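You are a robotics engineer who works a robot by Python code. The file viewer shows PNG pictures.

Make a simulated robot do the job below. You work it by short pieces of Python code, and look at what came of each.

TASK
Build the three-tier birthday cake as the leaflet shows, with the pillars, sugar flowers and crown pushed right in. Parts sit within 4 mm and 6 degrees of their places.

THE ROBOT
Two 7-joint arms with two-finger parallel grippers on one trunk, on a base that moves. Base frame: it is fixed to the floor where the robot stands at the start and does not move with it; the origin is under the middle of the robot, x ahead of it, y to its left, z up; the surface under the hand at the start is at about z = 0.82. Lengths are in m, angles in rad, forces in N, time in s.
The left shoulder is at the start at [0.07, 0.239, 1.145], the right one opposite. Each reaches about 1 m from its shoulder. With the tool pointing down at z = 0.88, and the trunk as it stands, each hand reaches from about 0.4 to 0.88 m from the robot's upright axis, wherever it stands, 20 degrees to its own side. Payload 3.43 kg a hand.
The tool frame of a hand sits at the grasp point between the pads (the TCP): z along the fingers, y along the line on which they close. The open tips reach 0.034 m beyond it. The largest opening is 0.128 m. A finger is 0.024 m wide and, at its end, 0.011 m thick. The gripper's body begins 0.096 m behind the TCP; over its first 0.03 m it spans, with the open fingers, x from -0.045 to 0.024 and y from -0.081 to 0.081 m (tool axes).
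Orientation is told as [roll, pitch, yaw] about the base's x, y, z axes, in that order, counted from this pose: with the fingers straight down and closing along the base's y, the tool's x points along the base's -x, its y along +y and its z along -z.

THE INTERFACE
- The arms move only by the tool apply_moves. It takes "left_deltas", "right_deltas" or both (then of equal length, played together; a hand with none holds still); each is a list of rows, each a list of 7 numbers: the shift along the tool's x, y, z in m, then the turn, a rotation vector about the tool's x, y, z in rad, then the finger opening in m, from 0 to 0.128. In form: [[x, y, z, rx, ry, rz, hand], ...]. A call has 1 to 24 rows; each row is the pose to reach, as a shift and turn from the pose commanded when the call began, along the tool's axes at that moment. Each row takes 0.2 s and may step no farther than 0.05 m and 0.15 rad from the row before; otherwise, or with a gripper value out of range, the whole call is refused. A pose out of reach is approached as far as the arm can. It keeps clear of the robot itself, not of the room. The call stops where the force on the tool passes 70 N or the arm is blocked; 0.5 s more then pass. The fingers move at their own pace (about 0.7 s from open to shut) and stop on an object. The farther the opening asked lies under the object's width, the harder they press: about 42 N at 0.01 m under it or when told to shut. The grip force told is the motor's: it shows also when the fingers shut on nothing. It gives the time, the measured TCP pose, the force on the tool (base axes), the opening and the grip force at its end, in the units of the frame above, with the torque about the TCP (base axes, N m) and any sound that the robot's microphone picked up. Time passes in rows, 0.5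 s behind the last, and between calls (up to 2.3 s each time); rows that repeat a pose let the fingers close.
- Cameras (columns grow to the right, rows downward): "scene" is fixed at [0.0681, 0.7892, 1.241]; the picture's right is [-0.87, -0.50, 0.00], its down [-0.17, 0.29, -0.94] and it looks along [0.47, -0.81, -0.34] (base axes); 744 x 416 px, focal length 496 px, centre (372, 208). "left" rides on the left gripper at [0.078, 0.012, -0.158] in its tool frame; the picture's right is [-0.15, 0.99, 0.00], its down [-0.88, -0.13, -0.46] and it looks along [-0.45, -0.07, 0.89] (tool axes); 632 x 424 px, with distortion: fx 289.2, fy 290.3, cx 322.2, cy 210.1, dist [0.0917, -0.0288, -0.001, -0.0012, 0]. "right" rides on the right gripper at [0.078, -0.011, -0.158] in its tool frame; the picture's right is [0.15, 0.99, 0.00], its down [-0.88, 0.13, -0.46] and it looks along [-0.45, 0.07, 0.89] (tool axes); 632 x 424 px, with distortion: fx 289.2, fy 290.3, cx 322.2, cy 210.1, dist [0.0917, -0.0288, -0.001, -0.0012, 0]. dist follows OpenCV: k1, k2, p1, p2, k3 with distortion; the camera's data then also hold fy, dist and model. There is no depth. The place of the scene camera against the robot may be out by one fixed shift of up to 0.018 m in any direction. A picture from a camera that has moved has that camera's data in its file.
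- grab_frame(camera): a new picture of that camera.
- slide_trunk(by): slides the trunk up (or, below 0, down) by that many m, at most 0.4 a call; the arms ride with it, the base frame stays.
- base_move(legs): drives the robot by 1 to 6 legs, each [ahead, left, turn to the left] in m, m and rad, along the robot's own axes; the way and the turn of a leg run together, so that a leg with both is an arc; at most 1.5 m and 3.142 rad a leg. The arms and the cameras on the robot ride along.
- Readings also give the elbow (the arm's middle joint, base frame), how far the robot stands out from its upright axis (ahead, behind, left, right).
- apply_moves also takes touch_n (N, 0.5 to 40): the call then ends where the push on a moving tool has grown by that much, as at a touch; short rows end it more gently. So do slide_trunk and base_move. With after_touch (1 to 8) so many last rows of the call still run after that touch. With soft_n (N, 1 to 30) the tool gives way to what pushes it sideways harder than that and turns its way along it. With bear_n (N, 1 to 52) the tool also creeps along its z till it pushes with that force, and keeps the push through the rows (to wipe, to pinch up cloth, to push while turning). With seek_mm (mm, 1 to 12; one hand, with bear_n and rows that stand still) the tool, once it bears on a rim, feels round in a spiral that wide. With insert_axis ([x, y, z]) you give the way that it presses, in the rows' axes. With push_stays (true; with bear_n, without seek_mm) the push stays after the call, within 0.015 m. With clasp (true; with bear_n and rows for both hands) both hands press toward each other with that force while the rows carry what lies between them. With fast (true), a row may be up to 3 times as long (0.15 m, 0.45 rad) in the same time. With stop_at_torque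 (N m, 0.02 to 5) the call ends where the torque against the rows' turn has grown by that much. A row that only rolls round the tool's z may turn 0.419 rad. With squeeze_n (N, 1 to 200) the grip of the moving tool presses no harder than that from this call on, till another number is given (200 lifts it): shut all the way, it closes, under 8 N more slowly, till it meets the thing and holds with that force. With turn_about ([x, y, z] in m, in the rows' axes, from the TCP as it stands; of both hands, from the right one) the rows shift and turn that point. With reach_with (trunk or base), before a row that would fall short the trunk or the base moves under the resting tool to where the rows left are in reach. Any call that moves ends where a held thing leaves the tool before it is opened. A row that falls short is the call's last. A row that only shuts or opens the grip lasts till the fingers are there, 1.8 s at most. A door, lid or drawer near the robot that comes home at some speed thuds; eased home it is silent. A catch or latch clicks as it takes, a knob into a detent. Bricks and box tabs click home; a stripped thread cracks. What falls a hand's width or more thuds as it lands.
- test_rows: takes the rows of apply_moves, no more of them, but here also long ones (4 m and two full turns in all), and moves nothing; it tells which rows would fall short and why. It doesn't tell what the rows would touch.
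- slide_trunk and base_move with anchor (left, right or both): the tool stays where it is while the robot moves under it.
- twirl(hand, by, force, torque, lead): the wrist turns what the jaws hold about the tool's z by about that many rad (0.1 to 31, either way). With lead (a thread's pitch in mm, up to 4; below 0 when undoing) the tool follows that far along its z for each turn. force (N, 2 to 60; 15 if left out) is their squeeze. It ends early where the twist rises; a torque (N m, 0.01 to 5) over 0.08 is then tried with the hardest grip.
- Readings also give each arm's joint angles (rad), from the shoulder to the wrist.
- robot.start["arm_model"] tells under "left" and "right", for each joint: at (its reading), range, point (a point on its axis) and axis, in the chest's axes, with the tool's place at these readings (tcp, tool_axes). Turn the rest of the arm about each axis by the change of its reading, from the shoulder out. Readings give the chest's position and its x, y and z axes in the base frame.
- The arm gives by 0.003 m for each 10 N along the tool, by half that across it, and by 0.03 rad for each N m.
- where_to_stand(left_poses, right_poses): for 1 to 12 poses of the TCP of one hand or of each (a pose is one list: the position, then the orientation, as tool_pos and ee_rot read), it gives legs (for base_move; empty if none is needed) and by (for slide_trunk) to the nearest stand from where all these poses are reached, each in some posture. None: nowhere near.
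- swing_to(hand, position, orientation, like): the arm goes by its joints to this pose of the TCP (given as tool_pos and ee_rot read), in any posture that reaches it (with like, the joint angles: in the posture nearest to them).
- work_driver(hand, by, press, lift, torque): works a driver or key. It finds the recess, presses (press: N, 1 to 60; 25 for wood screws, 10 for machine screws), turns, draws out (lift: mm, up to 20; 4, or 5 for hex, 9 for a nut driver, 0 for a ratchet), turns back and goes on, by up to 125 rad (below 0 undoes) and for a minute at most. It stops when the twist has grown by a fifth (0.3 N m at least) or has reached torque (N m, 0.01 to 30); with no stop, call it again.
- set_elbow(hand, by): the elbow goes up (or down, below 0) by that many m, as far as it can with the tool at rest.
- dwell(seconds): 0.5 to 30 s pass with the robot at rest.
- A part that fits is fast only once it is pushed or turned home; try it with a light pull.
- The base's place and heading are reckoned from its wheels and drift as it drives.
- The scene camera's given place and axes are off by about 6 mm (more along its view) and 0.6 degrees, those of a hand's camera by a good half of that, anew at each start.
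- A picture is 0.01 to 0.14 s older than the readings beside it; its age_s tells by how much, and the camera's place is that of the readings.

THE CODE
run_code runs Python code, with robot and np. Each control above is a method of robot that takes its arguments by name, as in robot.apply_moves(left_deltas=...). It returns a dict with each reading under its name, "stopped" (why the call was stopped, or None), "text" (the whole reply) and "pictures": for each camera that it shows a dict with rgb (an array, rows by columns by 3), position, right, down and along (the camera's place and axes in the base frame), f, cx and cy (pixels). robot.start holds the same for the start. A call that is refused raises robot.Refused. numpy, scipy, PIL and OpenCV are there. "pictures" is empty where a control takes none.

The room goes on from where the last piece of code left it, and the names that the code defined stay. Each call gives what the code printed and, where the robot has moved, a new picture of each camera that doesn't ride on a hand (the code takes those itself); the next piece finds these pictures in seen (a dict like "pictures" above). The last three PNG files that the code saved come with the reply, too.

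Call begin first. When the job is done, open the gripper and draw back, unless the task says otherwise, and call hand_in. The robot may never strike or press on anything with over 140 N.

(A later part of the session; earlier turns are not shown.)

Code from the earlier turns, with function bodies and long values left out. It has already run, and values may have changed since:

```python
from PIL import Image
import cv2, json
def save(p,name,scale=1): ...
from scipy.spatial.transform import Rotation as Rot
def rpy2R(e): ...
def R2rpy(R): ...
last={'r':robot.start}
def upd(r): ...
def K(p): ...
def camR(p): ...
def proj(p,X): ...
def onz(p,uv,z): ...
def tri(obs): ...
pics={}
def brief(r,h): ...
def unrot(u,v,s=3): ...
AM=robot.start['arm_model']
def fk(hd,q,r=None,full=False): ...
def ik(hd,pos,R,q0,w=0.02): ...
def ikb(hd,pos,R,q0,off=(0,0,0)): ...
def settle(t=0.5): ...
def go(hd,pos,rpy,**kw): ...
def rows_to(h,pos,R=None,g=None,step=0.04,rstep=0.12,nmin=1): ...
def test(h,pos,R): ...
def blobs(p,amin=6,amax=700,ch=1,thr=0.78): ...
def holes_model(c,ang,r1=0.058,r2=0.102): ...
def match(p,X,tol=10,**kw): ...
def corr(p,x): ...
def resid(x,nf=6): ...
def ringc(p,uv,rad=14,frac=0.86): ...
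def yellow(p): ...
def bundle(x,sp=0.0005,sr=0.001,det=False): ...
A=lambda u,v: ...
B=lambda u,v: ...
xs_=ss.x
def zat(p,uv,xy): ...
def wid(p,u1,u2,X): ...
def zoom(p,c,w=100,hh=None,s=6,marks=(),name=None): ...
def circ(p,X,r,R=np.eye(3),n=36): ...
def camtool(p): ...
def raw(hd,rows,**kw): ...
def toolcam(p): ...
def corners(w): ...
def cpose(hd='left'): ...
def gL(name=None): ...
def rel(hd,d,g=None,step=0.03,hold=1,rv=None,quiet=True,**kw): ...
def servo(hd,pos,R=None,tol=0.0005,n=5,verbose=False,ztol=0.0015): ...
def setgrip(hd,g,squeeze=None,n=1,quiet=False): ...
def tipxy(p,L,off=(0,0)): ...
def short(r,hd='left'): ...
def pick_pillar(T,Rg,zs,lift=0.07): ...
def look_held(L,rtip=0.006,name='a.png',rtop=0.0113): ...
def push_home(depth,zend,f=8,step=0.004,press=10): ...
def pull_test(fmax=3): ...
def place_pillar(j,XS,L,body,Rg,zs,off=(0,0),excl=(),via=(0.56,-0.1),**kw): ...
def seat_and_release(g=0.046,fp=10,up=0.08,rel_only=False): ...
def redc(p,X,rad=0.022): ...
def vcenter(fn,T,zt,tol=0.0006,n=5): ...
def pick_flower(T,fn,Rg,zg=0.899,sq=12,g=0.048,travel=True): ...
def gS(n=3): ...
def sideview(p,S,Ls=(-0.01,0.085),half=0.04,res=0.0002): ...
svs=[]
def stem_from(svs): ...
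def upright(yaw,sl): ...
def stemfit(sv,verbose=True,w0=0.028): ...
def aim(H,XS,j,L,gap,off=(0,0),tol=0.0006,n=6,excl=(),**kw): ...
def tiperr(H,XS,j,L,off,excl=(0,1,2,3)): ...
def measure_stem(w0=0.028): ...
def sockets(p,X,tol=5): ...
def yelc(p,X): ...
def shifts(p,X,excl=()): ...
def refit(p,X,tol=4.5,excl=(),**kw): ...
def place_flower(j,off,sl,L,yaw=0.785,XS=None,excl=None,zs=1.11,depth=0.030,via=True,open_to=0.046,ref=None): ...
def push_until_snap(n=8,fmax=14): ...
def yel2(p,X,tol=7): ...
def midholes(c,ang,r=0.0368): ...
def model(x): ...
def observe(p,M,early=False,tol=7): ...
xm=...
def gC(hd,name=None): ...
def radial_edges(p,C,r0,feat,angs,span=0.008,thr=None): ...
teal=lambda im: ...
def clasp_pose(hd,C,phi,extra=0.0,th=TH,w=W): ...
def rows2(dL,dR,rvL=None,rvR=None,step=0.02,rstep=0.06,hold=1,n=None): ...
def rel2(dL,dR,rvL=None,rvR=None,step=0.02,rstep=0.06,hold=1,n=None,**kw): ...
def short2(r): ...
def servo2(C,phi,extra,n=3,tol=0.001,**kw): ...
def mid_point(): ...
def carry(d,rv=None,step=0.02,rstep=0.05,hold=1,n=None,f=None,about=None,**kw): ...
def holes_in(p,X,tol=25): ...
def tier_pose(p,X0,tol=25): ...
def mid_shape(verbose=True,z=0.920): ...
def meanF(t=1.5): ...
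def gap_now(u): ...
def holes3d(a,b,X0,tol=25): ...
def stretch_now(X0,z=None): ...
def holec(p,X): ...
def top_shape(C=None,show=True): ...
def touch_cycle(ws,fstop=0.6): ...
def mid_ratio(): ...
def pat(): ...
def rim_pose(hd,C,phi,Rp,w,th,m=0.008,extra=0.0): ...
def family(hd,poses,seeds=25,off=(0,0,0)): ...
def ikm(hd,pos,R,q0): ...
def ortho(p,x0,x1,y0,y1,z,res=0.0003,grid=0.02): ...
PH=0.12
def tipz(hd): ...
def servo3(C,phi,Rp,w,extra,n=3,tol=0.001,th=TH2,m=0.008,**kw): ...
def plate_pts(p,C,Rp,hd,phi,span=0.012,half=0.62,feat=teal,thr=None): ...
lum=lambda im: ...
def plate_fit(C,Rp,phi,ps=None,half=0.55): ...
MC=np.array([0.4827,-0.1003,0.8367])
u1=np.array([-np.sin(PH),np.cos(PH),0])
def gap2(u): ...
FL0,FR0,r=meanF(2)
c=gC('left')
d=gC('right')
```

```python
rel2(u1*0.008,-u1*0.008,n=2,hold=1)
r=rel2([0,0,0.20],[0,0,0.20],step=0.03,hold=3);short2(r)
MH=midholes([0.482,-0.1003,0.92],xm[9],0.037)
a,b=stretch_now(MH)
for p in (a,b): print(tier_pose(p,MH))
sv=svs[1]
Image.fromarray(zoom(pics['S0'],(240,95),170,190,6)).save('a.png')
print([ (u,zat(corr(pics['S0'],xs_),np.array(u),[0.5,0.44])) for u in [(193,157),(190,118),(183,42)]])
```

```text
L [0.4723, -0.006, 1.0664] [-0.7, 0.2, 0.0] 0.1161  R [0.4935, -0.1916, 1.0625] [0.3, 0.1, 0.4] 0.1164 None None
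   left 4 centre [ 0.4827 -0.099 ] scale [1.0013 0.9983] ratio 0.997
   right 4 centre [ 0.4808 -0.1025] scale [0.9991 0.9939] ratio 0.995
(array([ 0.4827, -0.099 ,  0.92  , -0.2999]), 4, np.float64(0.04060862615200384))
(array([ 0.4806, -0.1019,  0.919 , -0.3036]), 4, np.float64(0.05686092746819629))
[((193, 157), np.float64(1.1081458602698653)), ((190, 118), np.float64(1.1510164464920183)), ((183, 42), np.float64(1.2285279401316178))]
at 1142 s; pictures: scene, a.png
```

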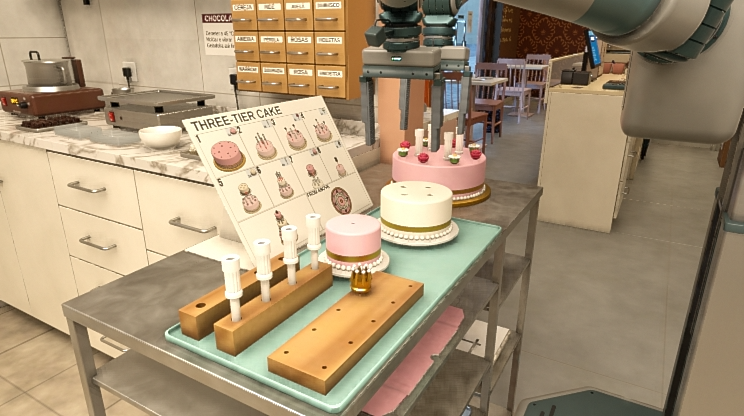

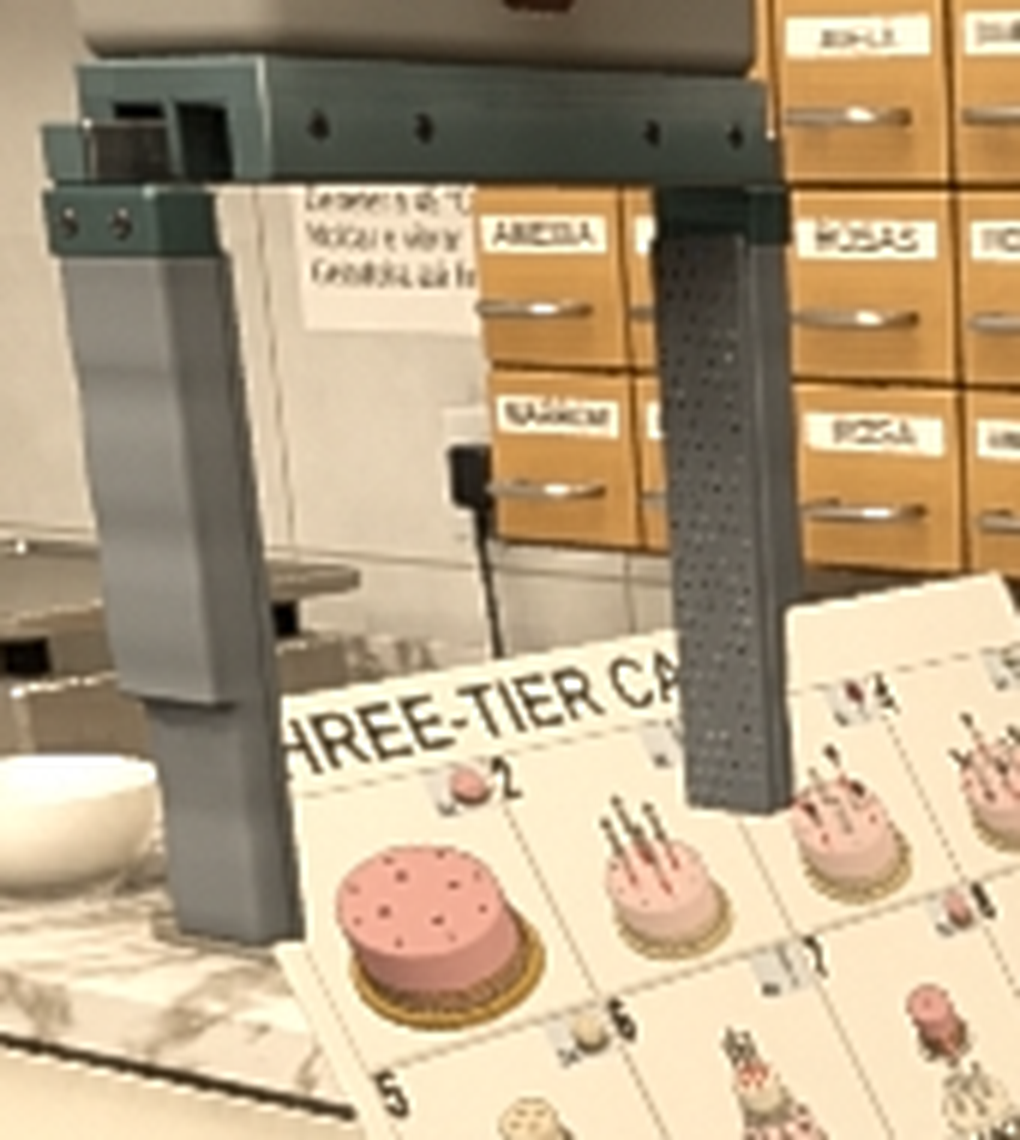

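```python
p=gC('left');S=gS();im,ls,ss,e=sideview(p,S,Ls=(-0.14,0.045),half=0.11,res=0.0002);print(e)
im=im.copy();im[::50,::5]=(255,0,0);im[::5,::50]=(255,0,0);Image.fromarray(im).save('a.png')
def spat(tip,psi,al,w,side):
    "tip: the middle of the lower pad's front edge; side +1: camera on the left"
    d=np.array([np.cos(psi),np.sin(psi),0]);Z=np.array([0,0,1.])
    z=d*np.cos(al)-Z*np.sin(al);n=d*np.sin(al)+Z*np.cos(al);y=side*n
    return np.array(tip)-0.034*z+n*w/2,np.c_[np.cross(y,z),y,z]
def dvec(psi): return np.array([np.cos(psi),np.sin(psi),0])
Mc=np.array([0.4817,-0.1004,0]);PS=-0.302+np.pi/4;Cc=np.array([0.5668,-0.4195,0]);Zv=np.array([0,0,1.])
def midpath(side,w=0.125):
    return [spat(Mc-0.11*dvec(PS)+Zv*0.90,PS,0.35,w,side),spat(Mc-0.10*dvec(PS)+Zv*0.8355,PS,0.35,w,side),spat(Mc+0.022*dvec(PS)+Zv*0.8355,PS,0.26,w,side),spat(Mc+0.022*dvec(PS)+Zv*0.87,PS,0,w,side),spat(Mc+0.022*dvec(PS)+Zv*1.02,PS,0,w,side),spat(Cc+0.022*dvec(0)+Zv*1.02,0,0,w,side),spat(Cc+0.022*dvec(0)+Zv*0.985,0,0,w,side),spat(Cc-0.12*dvec(0)+Zv*0.985,0,0,w,side)]
def evalpath(hd,poses,off,q0s):
    best=None
    for q in q0s:
        q=np.array(q,float);qs=[];es=[];ms=[]
        for P,R in poses:
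            q,e,m_=ikm(hd,P-np.array(off),R,q);qs.append(q);es.append(e);ms.append(m_)
        sc=min(ms)-10*max(es)
        if best is None or sc>best[0]: best=(sc,np.array(qs))
    return best
seeds=[[0.5,0.8,-0.5,2.0,0,0,0],[0.5,0.8,-1.0,2.0,1.0,-1.0,0],[0.5,0.8,-1.0,2.0,-1.5,1.0,0],[1.0,1.2,-1.5,2.0,1.5,-1.0,1.5],[1.0,1.2,-1.5,2.0,-1.5,1.0,-1.5]]
import itertools
for bx,by,tz,side in itertools.product((-0.15,-0.25),(0.0,0.15),(0.0,),(1,-1)):
    sc,qs=evalpath('right',midpath(side),(bx,by,tz),seeds);print(bx,by,tz,side,'%.2f'%sc,qs[1].round(2),qs[5].round(2))
```

```text
[-0.3534 -0.9355 -0.    ]
-0.15 0.0 0.0 1 0.11 [ 0.19  0.02 -0.92  2.02 -0.4  -1.02  2.1 ] [ 0.35  0.09 -0.4   2.09 -0.44 -0.94  2.08]
-0.15 0.0 0.0 -1 0.11 [ 0.45  0.17 -1.21  2.02 -0.42 -1.17 -0.66] [ 0.49  0.34 -0.68  2.09 -0.51 -1.1  -0.7 ]
-0.15 0.15 0.0 1 0.06 [ 0.01  0.21 -0.59  2.24 -0.06 -0.93  1.81] [ 0.27  0.22 -0.05  2.12  0.01 -0.82  1.79]
-0.15 0.15 0.0 -1 0.06 [ 0.24  0.44 -0.91  2.24 -0.24 -0.99 -0.85] [ 0.35  0.57 -0.38  2.12 -0.24 -0.87 -0.76]
-0.25 0.0 0.0 1 0.22 [ 0.37  0.01 -0.85  1.8  -0.25 -0.93  2.12] [ 0.52  0.06 -0.36  1.77 -0.41 -0.79  2.11]
-0.25 0.0 0.0 -1 0.36 [ 0.7   0.19 -1.28  1.8  -0.27 -1.05 -0.49] [ 0.74  0.38 -0.83  1.77 -0.47 -1.   -0.47]
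-0.25 0.15 0.0 1 0.32 [ 0.22  0.2  -0.56  2.01  0.07 -0.87  1.81] [ 0.46  0.2  -0.09  1.81  0.01 -0.69  1.79]
-0.25 0.15 0.0 -1 0.32 [ 0.49  0.46 -0.98  2.01 -0.12 -0.88 -0.74] [ 0.61  0.6  -0.6   1.81 -0.28 -0.77 -0.56]
at 1142 s; pictures: a.png
```

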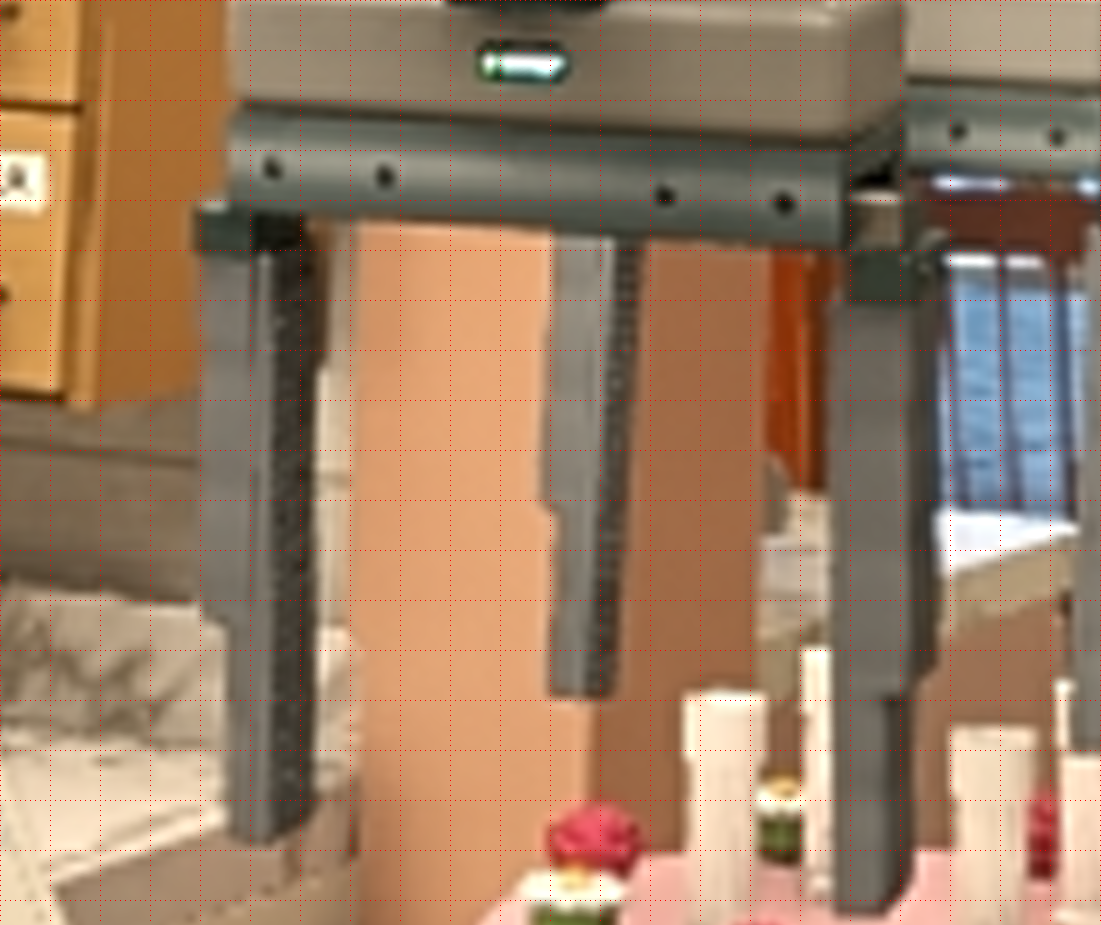

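```python
go('right',[0.50,-0.60,1.20],rpy2R([0,0,1.2]),quiet=True)
go('left',[0.45,0.22,1.20],rpy2R([0,0,-1.2]),quiet=True)
Rb_=Rot.from_rotvec([0,0.6,0]).as_matrix()@rpy2R([0,0,-1.57])
print(Rb_[:,2]);go('left',[0.30,0.26,1.22],Rb_,g=0.128,hold=2)
p=gC('left');im=p['rgb'].copy()
for x in (-0.3,-0.5,-0.7):
    for u in proj(p,[[x,y,0] for y in np.arange(-0.7,0.21,0.03)]):
        if 0<u[0]<632 and 0<u[1]<424: cv2.circle(im,(int(u[0]),int(u[1])),1,(255,0,0),-1)
Image.fromarray(im).resize((1264,848)).save('a.png')
```

```text
[-0.5646  0.     -0.8253]
Traceback (most recent call last):
  File "code95", line 5, in <module>
    print(Rb_[:,2]);go('left',[0.30,0.26,1.22],Rb_,g=0.128,hold=2)
                    ~~^^^^^^^^^^^^^^^^^^^^^^^^^^^^^^^^^^^^^^^^^^^^
  File "code13", line 7, in go
    raise RuntimeError(t)
RuntimeError: left hand would fall short: row 2, 3 (row 2: joint 3, 6 at its end (1 is at the shoulder); short by 0.021 m and 0.087 rad; another posture of the arm reaches the last pose; with reach_with the robot looks for a place from which the rows are in reach)
at 1148 s; pictures: scene
```

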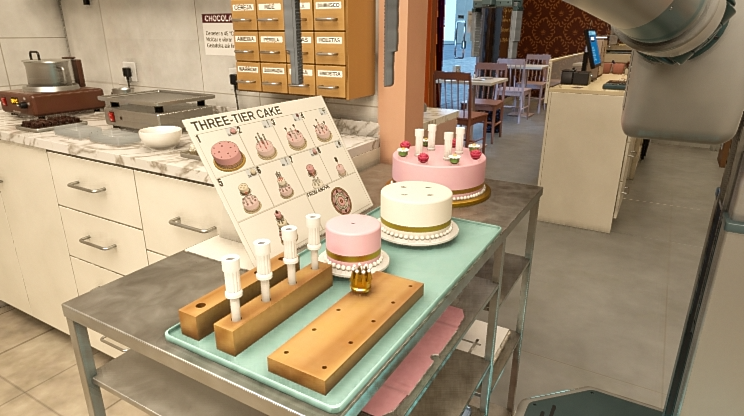

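```python
import time
pS=gS(); pL=gC('left'); pR=gC('right')
from PIL import Image
Image.fromarray(pS['rgb']).save('s.png'); Image.fromarray(pL['rgb']).save('l.png'); Image.fromarray(pR['rgb']).save('r.png')
print(last['r']['text'])
```

```text
time: 1147.9
left_tool_pos: [0.4502, 0.2218, 1.1999]
left_ee_rot: [-0.001, -0.003, -1.199]
left_ft_force: [-0.3, 0.2, 0.2]
left_torque: [-0.03, -0.01, 0.03]
left_width: 0.1161
left_finger_force: 0.0
left_joint angles: [2.201, 1.375, -1.791, 1.918, 1.829, -1.897, -0.632]
left_elbow: [0.1625, 0.3666, 1.3212]
right_tool_pos: [0.4954, -0.5983, 1.2013]
right_ee_rot: [0.001, -0.002, 1.196]
right_ft_force: [-0.4, -0.8, 0.6]
right_torque: [0.0, 0.02, -0.02]
right_width: 0.1164
right_finger_force: 0.1
right_joint angles: [2.227, 0.984, -1.909, 2.033, 1.981, -1.611, -0.195]
right_elbow: [0.2836, -0.8694, 1.411]
left joints allow a turn about the tool's z of: [2.269, -3.665]
trunk travel left (down, up): [-0.736, 0.204]
robot x, y, heading: [-0.0007, -0.2913, 0.001]
stands out: [0.571, 0.299, 0.728, 0.658]
chest position: [0.0024, -0.2892, 1.2591]
chest axes: [[1.0, 0.0043, -0.003], [-0.0043, 1.0, -0.0005], [0.003, 0.0005, 1.0]]
at 1148 s; pictures: s.png, l.png, r.png
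```

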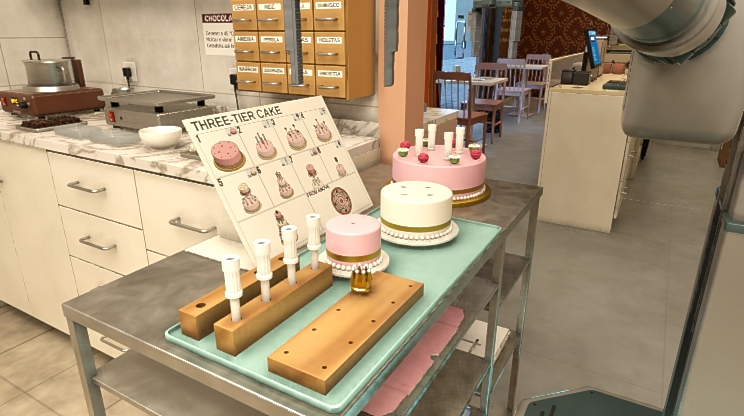

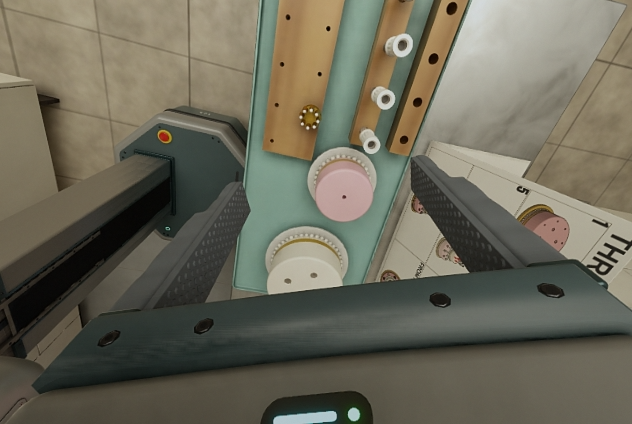

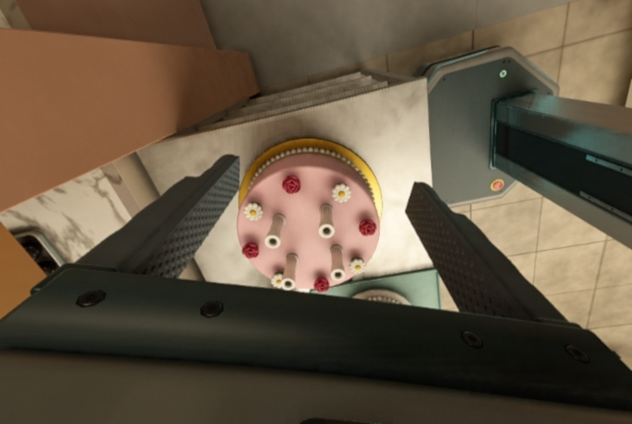

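```python
for uv in [(38,150),(38,100),(60,102),(0,160),(25,155),(0,200),(0,260),(115,160),(120,200)]:
    print(uv, np.round(onz(pL,uv,0.0),3))
print(Mc,Cc,PS)
```

```text
(38, 150) [[-0.743 -0.377  0.   ]]
(38, 100) [[-0.697 -0.148  0.   ]]
(60, 102) [[-0.612 -0.135  0.   ]]
(0, 160) [[-0.913 -0.466  0.   ]]
(25, 155) [[-0.802 -0.415  0.   ]]
(0, 200) [[-0.965 -0.685  0.   ]]
(0, 260) [[-1.055 -1.074  0.   ]]
(115, 160) [[-0.424 -0.348  0.   ]]
(120, 200) [[-0.421 -0.559  0.   ]]
[ 0.4817 -0.1004  0.    ] [ 0.5668 -0.4195  0.    ] 0.4833981633974483
at 1148 s; pictures: none, as the robot has not moved
```

```python
r=go('left',[0.45,0.22,1.20],[0,0,-2.3],quiet=True)
pL2=gC('left')
a=zoom(pL,(70,130),140,140,5)
Image.fromarray(a).save('a.png')
save(pL2,'b.png',2)
# ground grid overlay
im=np.array(Image.fromarray(pL2['rgb']).resize((1264,848),Image.LANCZOS))
for x in np.arange(-0.8,0.01,0.1):
    for y in np.arange(-0.9,0.31,0.1):
        Xc=(np.array([x,y,0])-pL2['position'])@camR(pL2)
        if Xc[2]>0.2 and abs(Xc[0]/Xc[2])<1.1 and abs(Xc[1]/Xc[2])<0.8:
            u=proj(pL2,[x,y,0])[0]*2
            cv2.circle(im,(int(u[0]),int(u[1])),2,(255,0,0) if abs(x+0.6)<0.01 else (0,0,255),-1)
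Image.fromarray(im).save('b.png')
```

```text
at 1150 s; pictures: scene, a.png, b.png
```

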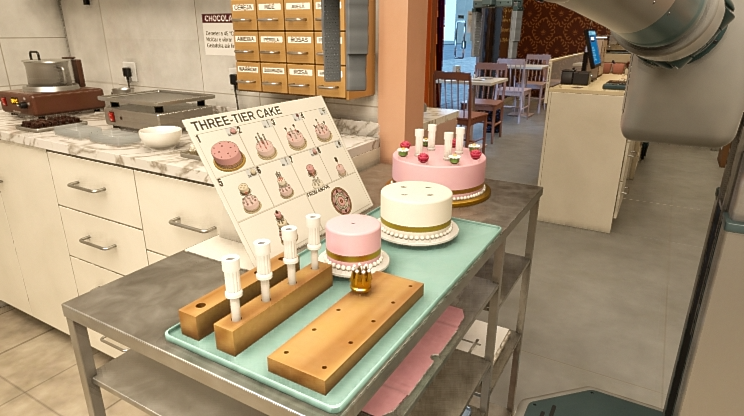

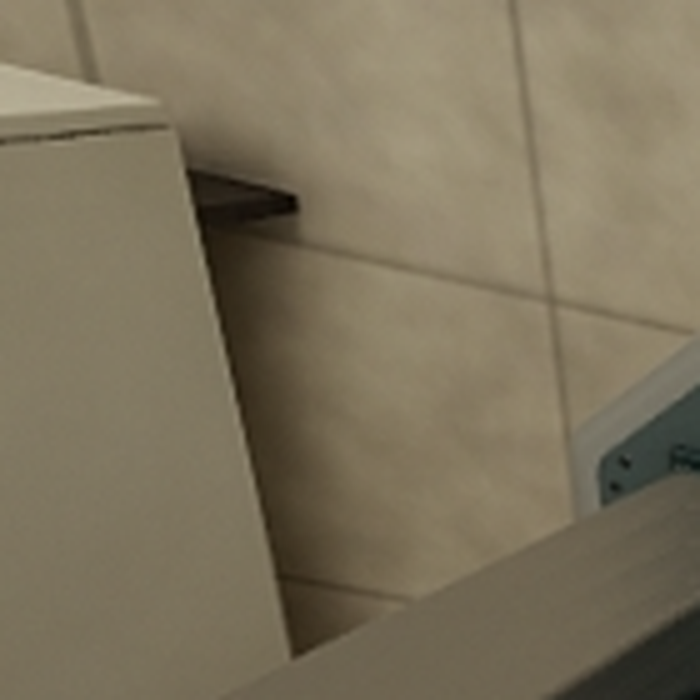

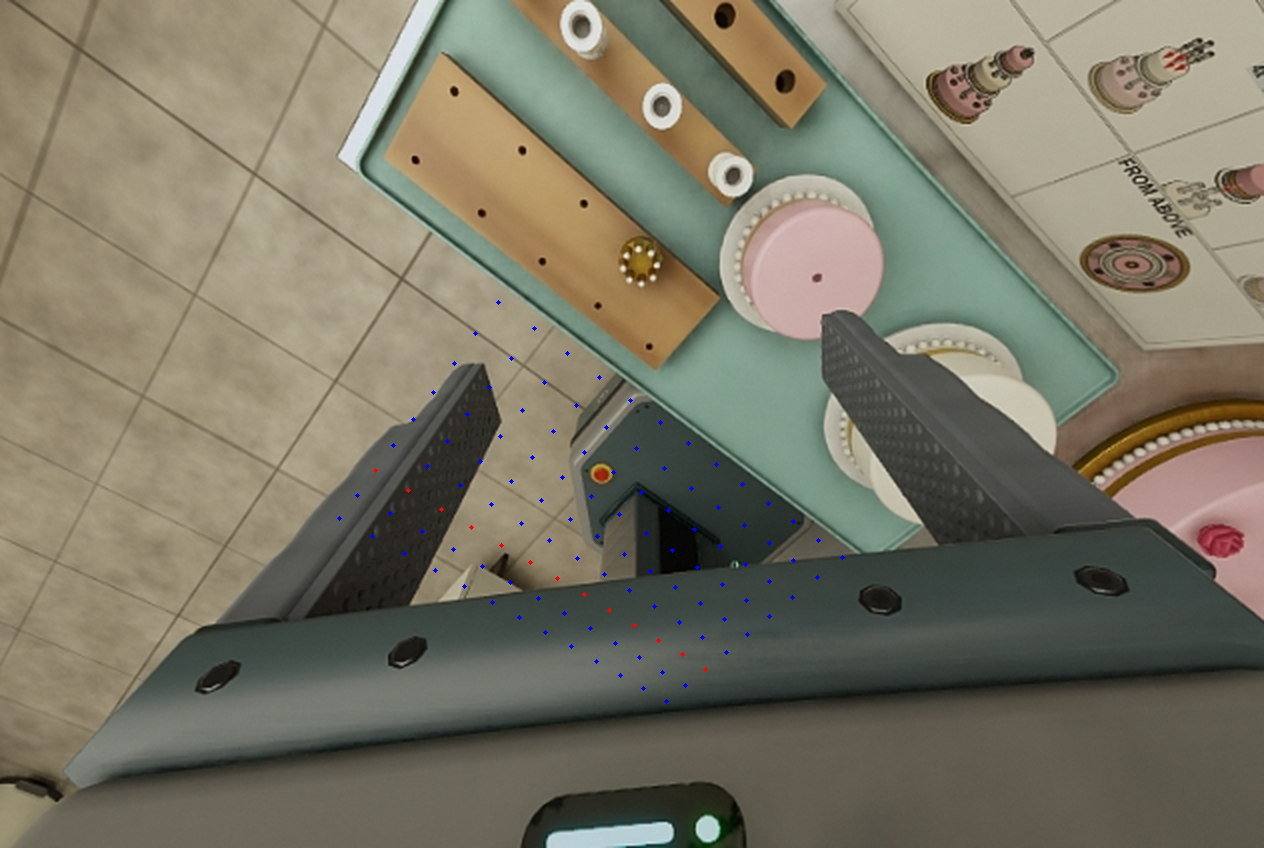

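```python
r=go('left',[0.40,0.10,1.25],[0,0,-1.35],quiet=True)
pL3=gC('left')
save(pL3,'b.png',2)
zoom(pL2,(245,285),60,50,12,name='a.png')
print(tri([(pL,(32,80)),(pL2,(236.5,282.5))]))
print(tri([(pL,(59.5,101)),(pL2,(253.5,277))]))
```

```text
(array([-0.6064, -0.0425,  0.1172]), [0.8511634930487381, 0.5877723064346266])
(array([-0.5663, -0.112 ,  0.0615]), [0.0674047514530393, 0.04837385665812427])
at 1153 s; pictures: scene, b.png, a.png
```

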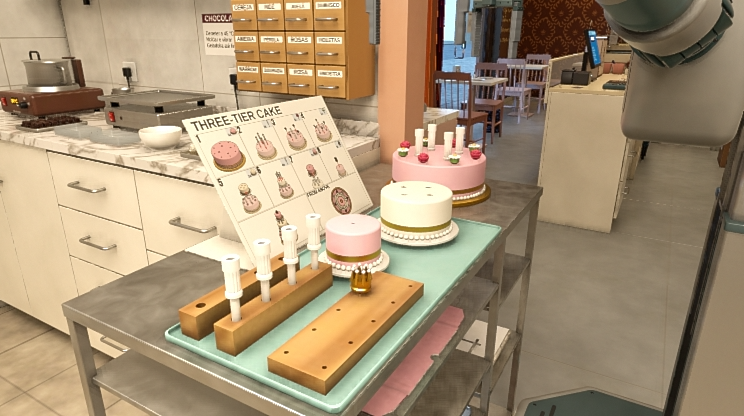

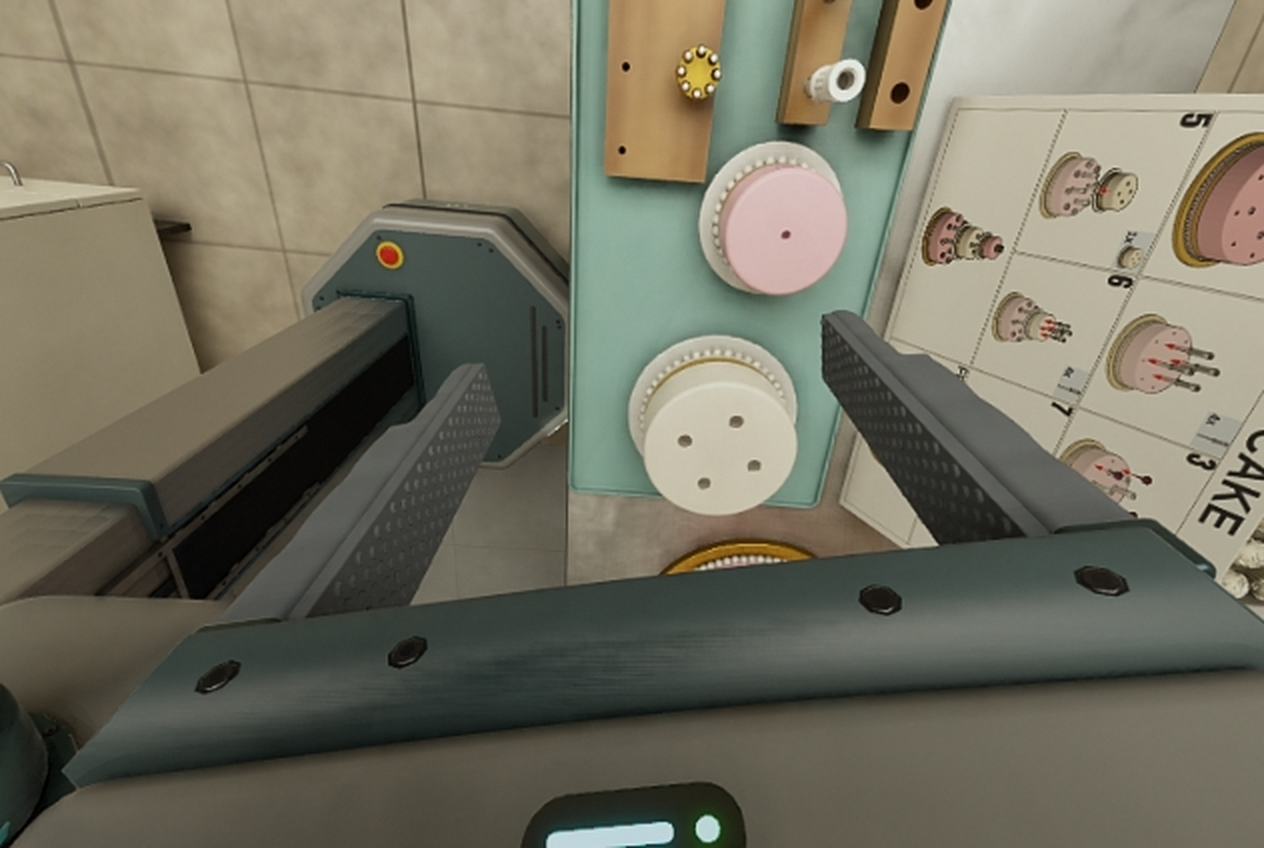

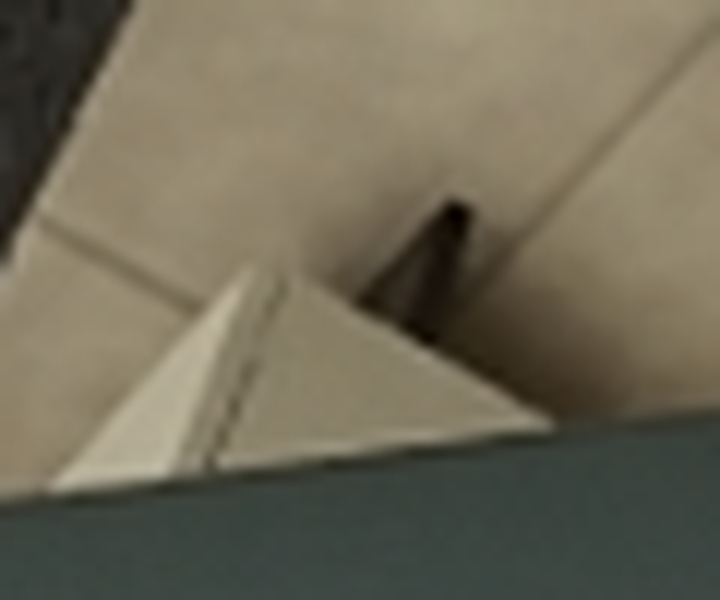

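```python
print(tri([(pL,(32,80)),(pL2,(236.5,282.5)),(pL3,(69,94))]))
print(tri([(pL,(59.5,101)),(pL2,(253.5,277)),(pL3,(94.5,112.5))]))
print(onz(pL3,(100,184),0.11), onz(pL3,(75,100),0.11))
t0=time.time()
q0=[[0.7,0.19,-1.28,1.8,-0.27,-1.05,-0.49]]
for bx in (-0.10,-0.13,-0.16,-0.19,-0.22):
    for by in (0,0.05,0.1):
        for bz in (0,-0.06,0.06):
            sc,qs=evalpath('right',midpath(-1),(bx,by,bz),q0)
            print(bx,by,bz,round(sc,2),np.round(qs[1],2),np.round(qs[-1],2))
print(time.time()-t0)
print(AM['right']['range'])
```

```text
(array([-0.5852, -0.0354,  0.1422]), [0.7813725823670334, 0.7044896577430413, 0.47702376245723277])
(array([-0.5787, -0.1164,  0.0466]), [0.3275158318642362, 0.04592107275327839, 0.29850659470767793])
[[-0.6002 -0.4236  0.11  ]] [[-0.5954 -0.0605  0.11  ]]
-0.1 0 0 -0.75 [ 0.32  0.14 -1.2   2.11 -0.5  -1.21 -0.75] [ 0.06  0.31 -0.73  2.49 -0.81 -1.14 -0.81]
-0.1 0 -0.06 -6.28 [ 0.36  0.08 -1.16  2.22 -0.43 -1.36 -0.86] [ 0.23  0.29 -0.83  2.49 -0.88 -1.3  -0.79]
-0.1 0 0.06 0.13 [ 0.29  0.18 -1.24  1.98 -0.59 -1.08 -0.62] [-0.02  0.36 -0.74  2.38 -0.93 -1.03 -0.62]
-0.1 0.05 0 -2.84 [ 0.24  0.23 -1.1   2.21 -0.45 -1.16 -0.82] [ 0.09  0.52 -0.74  2.49 -0.83 -1.15 -0.59]
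-0.1 0.05 -0.06 -8.8 [ 0.29  0.16 -1.05  2.32 -0.37 -1.32 -0.95] [ 0.28  0.54 -0.87  2.49 -0.89 -1.29 -0.55]
-0.1 0.05 0.06 0.09 [ 0.22  0.27 -1.15  2.07 -0.55 -1.02 -0.68] [-0.07  0.47 -0.64  2.42 -0.86 -0.97 -0.57]
-0.1 0.1 0 -3.73 [ 0.18  0.32 -1.    2.28 -0.39 -1.1  -0.88] [ 0.11  0.75 -0.77  2.49 -0.83 -1.14 -0.36]
-0.1 0.1 -0.06 -9.92 [ 0.22  0.25 -0.94  2.4  -0.29 -1.27 -1.01] [ 0.37  0.84 -0.99  2.49 -0.88 -1.29 -0.23]
-0.1 0.1 0.06 0.07 [ 0.16  0.36 -1.06  2.15 -0.5  -0.95 -0.73] [-0.1   0.62 -0.58  2.43 -0.82 -0.95 -0.45]
-0.13 0 0 0.06 [ 0.4   0.15 -1.21  2.06 -0.45 -1.2  -0.7 ] [ 0.1   0.29 -0.67  2.45 -0.73 -1.13 -0.84]
-0.13 0 -0.06 -2.92 [ 0.45  0.1  -1.16  2.17 -0.37 -1.34 -0.79] [ 0.25  0.26 -0.71  2.49 -0.71 -1.28 -0.9 ]
-0.13 0 0.06 0.18 [ 0.36  0.18 -1.25  1.93 -0.54 -1.07 -0.58] [ 0.04  0.36 -0.72  2.32 -0.87 -1.02 -0.62]
-0.13 0.05 0 0.01 [ 0.32  0.24 -1.11  2.15 -0.4  -1.14 -0.78] [ 0.04  0.38 -0.54  2.49 -0.61 -1.06 -0.84]
-0.13 0.05 -0.06 -5.32 [ 0.38  0.19 -1.06  2.26 -0.32 -1.3  -0.88] [ 0.27  0.48 -0.72  2.49 -0.69 -1.25 -0.69]
-0.13 0.05 0.06 0.15 [ 0.29  0.27 -1.15  2.02 -0.5  -1.   -0.65] [-0.01  0.46 -0.62  2.36 -0.8  -0.96 -0.59]
-0.13 0.1 0 -0.48 [ 0.26  0.33 -1.    2.23 -0.34 -1.08 -0.84] [ 0.01  0.53 -0.46  2.49 -0.56 -1.01 -0.71]
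-0.13 0.1 -0.06 -6.38 [ 0.31  0.27 -0.95  2.34 -0.24 -1.25 -0.95] [ 0.34  0.77 -0.81  2.49 -0.68 -1.24 -0.39]
-0.13 0.1 0.06 0.13 [ 0.23  0.37 -1.06  2.09 -0.45 -0.94 -0.7 ] [-0.05  0.59 -0.54  2.37 -0.75 -0.91 -0.49]
-0.16 0 0 0.12 [ 0.48  0.17 -1.22  2.   -0.4  -1.17 -0.64] [ 0.17  0.3  -0.66  2.38 -0.69 -1.12 -0.81]
-0.16 0 -0.06 0.03 [ 0.55  0.13 -1.18  2.11 -0.31 -1.32 -0.72] [ 0.27  0.22 -0.61  2.48 -0.56 -1.26 -0.99]
-0.16 0 0.06 0.25 [ 0.44  0.19 -1.26  1.88 -0.49 -1.04 -0.54] [ 0.11  0.36 -0.72  2.26 -0.83 -1.01 -0.6 ]
-0.16 0.05 0 0.09 [ 0.41  0.26 -1.12  2.09 -0.35 -1.12 -0.73] [ 0.11  0.38 -0.53  2.42 -0.58 -1.05 -0.82]
-0.16 0.05 -0.06 -1.28 [ 0.47  0.22 -1.08  2.2  -0.26 -1.27 -0.81] [ 0.23  0.34 -0.51  2.49 -0.48 -1.19 -0.94]
-0.16 0.05 0.06 0.21 [ 0.37  0.28 -1.16  1.97 -0.46 -0.98 -0.61] [ 0.05  0.45 -0.61  2.3  -0.75 -0.94 -0.59]
-0.16 0.1 0 0.07 [ 0.34  0.35 -1.02  2.17 -0.29 -1.06 -0.8 ] [ 0.06  0.47 -0.41  2.43 -0.47 -0.97 -0.8 ]
-0.16 0.1 -0.06 -2.27 [ 0.4   0.31 -0.97  2.28 -0.2  -1.23 -0.88] [ 0.19  0.48 -0.41  2.49 -0.38 -1.1  -0.85]
-0.16 0.1 0.06 0.2 [ 0.3   0.37 -1.07  2.04 -0.41 -0.92 -0.68] [ 0.01  0.56 -0.52  2.31 -0.69 -0.88 -0.52]
-0.19 0 0 0.2 [ 0.56  0.18 -1.24  1.94 -0.35 -1.14 -0.59] [ 0.23  0.31 -0.66  2.31 -0.65 -1.11 -0.78]
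-0.19 0 -0.06 0.11 [ 0.64  0.16 -1.21  2.04 -0.25 -1.28 -0.65] [ 0.32  0.24 -0.6   2.4  -0.53 -1.24 -0.95]
-0.19 0 0.06 0.31 [ 0.51  0.19 -1.27  1.82 -0.45 -1.01 -0.5 ] [ 0.18  0.36 -0.72  2.2  -0.79 -1.01 -0.58]
-0.19 0.05 0 0.16 [ 0.49  0.27 -1.14  2.03 -0.31 -1.09 -0.67] [ 0.18  0.39 -0.54  2.35 -0.55 -1.03 -0.79]
-0.19 0.05 -0.06 0.07 [ 0.56  0.24 -1.1   2.14 -0.21 -1.24 -0.74] [ 0.27  0.32 -0.47  2.44 -0.41 -1.18 -0.97]
-0.19 0.05 0.06 0.28 [ 0.44  0.28 -1.18  1.9  -0.42 -0.96 -0.57] [ 0.12  0.44 -0.61  2.23 -0.72 -0.93 -0.58]
-0.19 0.1 0 0.15 [ 0.42  0.36 -1.04  2.1  -0.25 -1.03 -0.75] [ 0.12  0.47 -0.42  2.36 -0.45 -0.96 -0.78]
-0.19 0.1 -0.06 0.05 [ 0.49  0.34 -1.    2.21 -0.15 -1.19 -0.81] [ 0.22  0.41 -0.34  2.45 -0.28 -1.11 -0.97]
-0.19 0.1 0.06 0.27 [ 0.37  0.37 -1.08  1.97 -0.37 -0.89 -0.65] [ 0.07  0.54 -0.52  2.24 -0.65 -0.86 -0.54]
-0.22 0 0 0.27 [ 0.64  0.19 -1.26  1.88 -0.31 -1.1  -0.54] [ 0.3   0.32 -0.66  2.24 -0.62 -1.09 -0.74]
-0.22 0 -0.06 0.19 [ 0.72  0.18 -1.24  1.98 -0.2  -1.23 -0.58] [ 0.38  0.26 -0.61  2.32 -0.5  -1.22 -0.9 ]
-0.22 0 0.06 0.38 [ 0.57  0.19 -1.28  1.75 -0.41 -0.98 -0.46] [ 0.25  0.37 -0.72  2.13 -0.76 -1.   -0.55]
-0.22 0.05 0 0.24 [ 0.56  0.28 -1.16  1.96 -0.27 -1.06 -0.62] [ 0.25  0.4  -0.55  2.27 -0.53 -1.02 -0.76]
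-0.22 0.05 -0.06 0.15 [ 0.65  0.27 -1.14  2.06 -0.17 -1.19 -0.67] [ 0.33  0.34 -0.49  2.36 -0.39 -1.15 -0.93]
-0.22 0.05 0.06 0.35 [ 0.51  0.28 -1.19  1.84 -0.38 -0.92 -0.54] [ 0.19  0.44 -0.62  2.16 -0.69 -0.92 -0.55]
-0.22 0.1 0 0.23 [ 0.49  0.37 -1.06  2.03 -0.22 -1.   -0.7 ] [ 0.19  0.48 -0.44  2.28 -0.43 -0.94 -0.76]
-0.22 0.1 -0.06 0.14 [ 0.58  0.36 -1.04  2.14 -0.11 -1.15 -0.74] [ 0.29  0.43 -0.37  2.37 -0.27 -1.09 -0.93]
-0.22 0.1 0.06 0.34 [ 0.44  0.37 -1.09  1.91 -0.33 -0.86 -0.62] [ 0.14  0.53 -0.53  2.17 -0.62 -0.85 -0.53]
25.619263648986816
[[-1.15192, 2.96706], [-0.40143, 2.56563], [-2.56563, 2.56563], [0.03491, 2.51327], [-2.86234, 2.86234], [-2.00713, 2.00713], [-3.00197, 3.00197]]
at 1153 s; pictures: none, as the robot has not moved
```

```python
def P6(P,R): return [float(x) for x in P]+[float(x) for x in R2rpy(R)]
mp=midpath(-1)
for P,R in mp: print(np.round(P6(P,R),3), np.abs(rpy2R(R2rpy(R))-R).max().round(4))
print(robot.where_to_stand(right_poses=[P6(P,R) for P,R in mp])['text'])
for bx in (0,-0.08,-0.15):
    for bz in (0.12,0.18):
        sc,qs=evalpath('right',mp,(bx,0,bz),q0)
        print(bx,bz,round(sc,2),np.round(qs[1],2),np.round(qs[3],2),np.round(qs[4],2),np.round(qs[-1],2))
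```

```text
[ 0.375 -0.156  0.97  -1.221  0.     2.054] 0.0
[ 0.384 -0.152  0.906 -1.221  0.     2.054] 0.0
[ 0.486 -0.098  0.905 -1.311  0.     2.054] 0.0
[ 0.471 -0.106  0.932 -1.571  0.     2.054] 0.0
[ 0.471 -0.106  1.082 -1.571  0.     2.054] 0.0
[ 0.555 -0.42   1.082 -1.571  0.     1.571] 0.0
[ 0.555 -0.42   1.047 -1.571  0.     1.571] 0.0
[ 0.413 -0.42   1.047 -1.571  0.     1.571] 0.0
legs: []
by: 0.1
0 0.12 0.15 [ 0.04  0.19 -1.28  1.95 -0.88 -0.98 -0.53] [ 0.25  0.11 -1.37  1.63 -1.29 -0.88 -0.01] [ 0.35  0.09 -1.34  2.02 -0.93 -1.06 -0.48] [-0.22  0.48 -0.93  2.36 -1.32 -1.06 -0.31]
0 0.18 0.32 [ 0.04  0.19 -1.3   1.77 -1.   -0.9  -0.34] [ 0.25  0.08 -1.4   1.43 -1.45 -0.88  0.22] [ 0.3   0.11 -1.35  1.88 -1.06 -0.97 -0.31] [-0.21  0.5  -0.97  2.19 -1.43 -1.06 -0.09]
-0.08 0.12 0.24 [ 0.22  0.19 -1.27  1.86 -0.73 -0.97 -0.49] [ 0.41  0.09 -1.37  1.5  -1.21 -0.85  0.09] [ 0.53  0.11 -1.33  1.89 -0.81 -1.03 -0.35] [-0.09  0.42 -0.81  2.27 -1.13 -0.98 -0.38]
-0.08 0.18 0.41 [ 0.21  0.18 -1.3   1.69 -0.86 -0.87 -0.31] [ 0.4   0.05 -1.41  1.3  -1.38 -0.84  0.33] [ 0.47  0.11 -1.35  1.75 -0.96 -0.94 -0.2 ] [-0.09  0.45 -0.87  2.1  -1.27 -0.97 -0.15]
-0.15 0.12 0.37 [ 0.38  0.19 -1.28  1.75 -0.62 -0.93 -0.42] [ 0.54  0.07 -1.39  1.35 -1.17 -0.8   0.21] [ 0.68  0.11 -1.34  1.74 -0.74 -0.96 -0.22] [ 0.05  0.4  -0.77  2.15 -1.   -0.95 -0.39]
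-0.15 0.18 0.4 [ 0.35  0.17 -1.31  1.58 -0.76 -0.82 -0.25] [ 0.52  0.01 -1.42  1.12 -1.36 -0.79  0.46] [ 0.61  0.11 -1.36  1.6  -0.9  -0.88 -0.08] [ 0.05  0.42 -0.83  1.99 -1.16 -0.92 -0.16]
at 1153 s; pictures: scene
```

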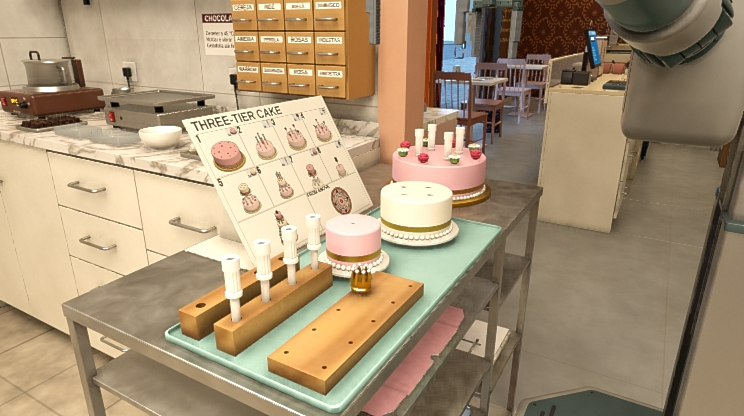

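```python
r=go('left',[0.45,0.22,1.20],[0,0,-1.2],quiet=True)
print(last['r']['trunk travel left (down, up)'])
r=upd(robot.slide_trunk(by=0.165));print(r['stopped'],r['chest position'],r['chest axes'],r['trunk travel left (down, up)'])
Pst,Rst=spat([0.50,-0.42,1.10],0,0,0.125,-1)
q,e,m_=ikm('right',Pst,Rst,np.array([0,0.45,-0.95,2.2,-1.3,-1.05,-0.1]));print(Pst,q,e,m_)
qc=np.array(last['r']['right_joint angles'])
for s in np.linspace(0,1,11):
    p,Rr,pts=fk('right',qc+(q-qc)*s,full=True)
    print(round(s,1),np.round(p,3),np.round(Rr[:,2],2),'elbow',np.round(pts[3],2),'wrist',np.round(pts[5],2))
qst=q
```

```text
[-0.736, 0.204]
None [0.0025, -0.29, 1.4193] [[1.0, 0.0043, -0.0031], [-0.0043, 1.0, -0.0006], [0.0031, 0.0006, 1.0]] [-0.901, 0.039]
[ 0.466  -0.42    1.1625] [-0.1116  0.3646 -0.7809  2.4784 -1.0002 -1.0514 -0.6559] 0.0014222530756501464 0.034824605815070075
0.0 [ 0.492 -0.603  1.365] [ 0.  0. -1.] elbow [ 0.28 -0.87  1.57] wrist [ 0.49 -0.6   1.6 ]
0.1 [ 0.54  -0.579  1.301] [ 0.15 -0.07 -0.99] elbow [ 0.33 -0.85  1.53] wrist [ 0.51 -0.56  1.53]
0.2 [ 0.575 -0.537  1.241] [ 0.3  -0.06 -0.95] elbow [ 0.37 -0.83  1.47] wrist [ 0.5  -0.52  1.47]
0.3 [ 0.595 -0.482  1.19 ] [ 0.44  0.03 -0.9 ] elbow [ 0.39 -0.81  1.41] wrist [ 0.49 -0.49  1.4 ]
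0.4 [ 0.598 -0.422  1.153] [ 0.56  0.17 -0.81] elbow [ 0.4  -0.79  1.33] wrist [ 0.47 -0.46  1.34]
0.5 [ 0.588 -0.366  1.133] [ 0.65  0.31 -0.69] elbow [ 0.38 -0.77  1.25] wrist [ 0.43 -0.44  1.3 ]
0.6 [ 0.571 -0.328  1.129] [ 0.74  0.41 -0.54] elbow [ 0.35 -0.75  1.18] wrist [ 0.4  -0.42  1.26]
0.7 [ 0.551 -0.313  1.136] [ 0.82  0.43 -0.37] elbow [ 0.29 -0.73  1.11] wrist [ 0.36 -0.41  1.22]
0.8 [ 0.53  -0.327  1.148] [ 0.91  0.36 -0.21] elbow [ 0.22 -0.71  1.06] wrist [ 0.32 -0.41  1.2 ]
0.9 [ 0.503 -0.365  1.157] [ 0.97  0.21 -0.09] elbow [ 0.14 -0.68  1.02] wrist [ 0.27 -0.41  1.18]
1.0 [ 0.466 -0.42   1.162] [ 1. -0.  0.] elbow [ 0.05 -0.66  1.01] wrist [ 0.23 -0.42  1.16]
at 1157 s; pictures: scene
```

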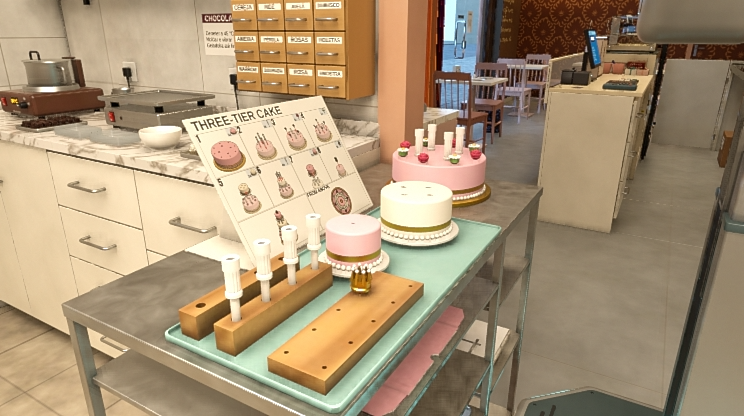

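```python
Pst,Rst=spat([0.55,-0.30,1.10],0.3,0.35,0.125,-1)
q,e,m_=ikm('right',Pst,Rst,qst);print(Pst,np.round(q,2),e,m_)
for s in np.linspace(0,1,6):
    p,Rr,pts=fk('right',qc+(q-qc)*s,full=True)
    print(round(s,1),np.round(p,3),np.round(Rr[:,2],2),'elbow',np.round(pts[3],2),'wrist',np.round(pts[5],2))
if m_>0.15:
    r=upd(robot.swing_to(hand='right',position=[float(x) for x in Pst],orientation=[float(x) for x in R2rpy(Rst)],like=[float(x) for x in q]))
    print(r['text'])
    pR=gC('right');save(pR,'r.png',2)
```

```text
[ 0.54   -0.3031  1.1704] [ 0.29  0.18 -0.78  2.4  -0.28 -1.41 -1.04] 0.0007437192074920292 0.11218511172330681
0.0 [ 0.492 -0.603  1.365] [ 0.  0. -1.] elbow [ 0.28 -0.87  1.57] wrist [ 0.49 -0.6   1.6 ]
0.2 [ 0.557 -0.53   1.272] [ 0.22 -0.09 -0.97] elbow [ 0.37 -0.82  1.5 ] wrist [ 0.5  -0.51  1.5 ]
0.4 [ 0.58  -0.413  1.197] [ 0.43  0.09 -0.9 ] elbow [ 0.43 -0.77  1.38] wrist [ 0.48 -0.43  1.41]
0.6 [ 0.565 -0.3    1.166] [ 0.58  0.36 -0.73] elbow [ 0.42 -0.71  1.24] wrist [ 0.43 -0.39  1.34]
0.8 [ 0.549 -0.252  1.174] [ 0.73  0.48 -0.49] elbow [ 0.34 -0.65  1.11] wrist [ 0.38 -0.36  1.29]
1.0 [ 0.54  -0.303  1.17 ] [ 0.9   0.28 -0.34] elbow [ 0.21 -0.59  1.02] wrist [ 0.33 -0.37  1.25]
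at 1157 s; pictures: none, as the robot has not moved
```

```python
Pst,Rst=spat([0.56,-0.16,1.08],0.48,0.1,0.125,-1)
q,e,m_=ikm('right',Pst,Rst,qst);print(Pst,np.round(q,2),e,m_)
for s in np.linspace(0,1,6):
    p,Rr,pts=fk('right',qc+(q-qc)*s,full=True)
    print(round(s,1),np.round(p,3),np.round(Rr[:,2],2),'elbow',np.round(pts[3],2),'wrist',np.round(pts[5],2))
if m_>0.15:
    r=upd(robot.swing_to(hand='right',position=[float(x) for x in Pst],orientation=[float(x) for x in R2rpy(Rst)],like=[float(x) for x in q]))
    print(r['text'])
    pR=gC('right');save(pR,'r.png',2)
```

```text
[ 0.5355 -0.1727  1.1456] [ 0.45  0.21 -1.19  2.12 -0.6  -1.08 -0.61] 0.00012227188243158917 0.38965465992670767
0.0 [ 0.492 -0.603  1.365] [ 0.  0. -1.] elbow [ 0.28 -0.87  1.57] wrist [ 0.49 -0.6   1.6 ]
0.2 [ 0.588 -0.546  1.267] [ 0.28 -0.1  -0.96] elbow [ 0.37 -0.82  1.51] wrist [ 0.52 -0.52  1.49]
0.4 [ 0.637 -0.436  1.178] [ 0.53  0.04 -0.85] elbow [ 0.42 -0.77  1.4 ] wrist [ 0.51 -0.44  1.38]
0.6 [ 0.628 -0.305  1.124] [ 0.68  0.31 -0.66] elbow [ 0.43 -0.71  1.27] wrist [ 0.47 -0.38  1.28]
0.8 [ 0.584 -0.205  1.12 ] [ 0.78  0.49 -0.39] elbow [ 0.37 -0.65  1.14] wrist [ 0.4  -0.32  1.21]
1.0 [ 0.536 -0.173  1.146] [ 0.88  0.46 -0.1 ] elbow [ 0.26 -0.59  1.04] wrist [ 0.33 -0.28  1.17]
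time: 1161.7
left_tool_pos: [0.4501, 0.2214, 1.3643]
left_ee_rot: [-0.003, -0.003, -1.198]
left_ft_force: [-0.3, -0.1, 0.6]
left_torque: [0.03, 0.01, -0.04]
left_width: 0.1161
left_finger_force: 0.1
left_joint angles: [2.285, 1.368, -1.876, 1.92, 1.845, -1.89, -0.627]
left_elbow: [0.1629, 0.3625, 1.4867]
right_tool_pos: [0.5353, -0.1718, 1.1456]
right_ee_rot: [-1.468, -0.002, 2.05]
right_ft_force: [0.9, 0.9, 0.1]
right_torque: [0.01, 0.0, 0.0]
right_width: 0.1164
right_finger_force: 0.0
right_joint angles: [1.398, 0.075, -2.218, 2.143, -0.368, -1.71, 0.452]
right_elbow: [0.4859, -0.531, 1.3268]
trunk travel left (down, up): [-0.901, 0.039]
robot x, y, heading: [-0.0007, -0.2913, 0.001]
stands out: [0.578, 0.299, 0.73, 0.329]
chest position: [0.0037, -0.2877, 1.4191]
chest axes: [[1.0, 0.0043, -0.0033], [-0.0043, 1.0, -0.0021], [0.0033, 0.0022, 1.0]]
at 1162 s; pictures: scene, r.png
```

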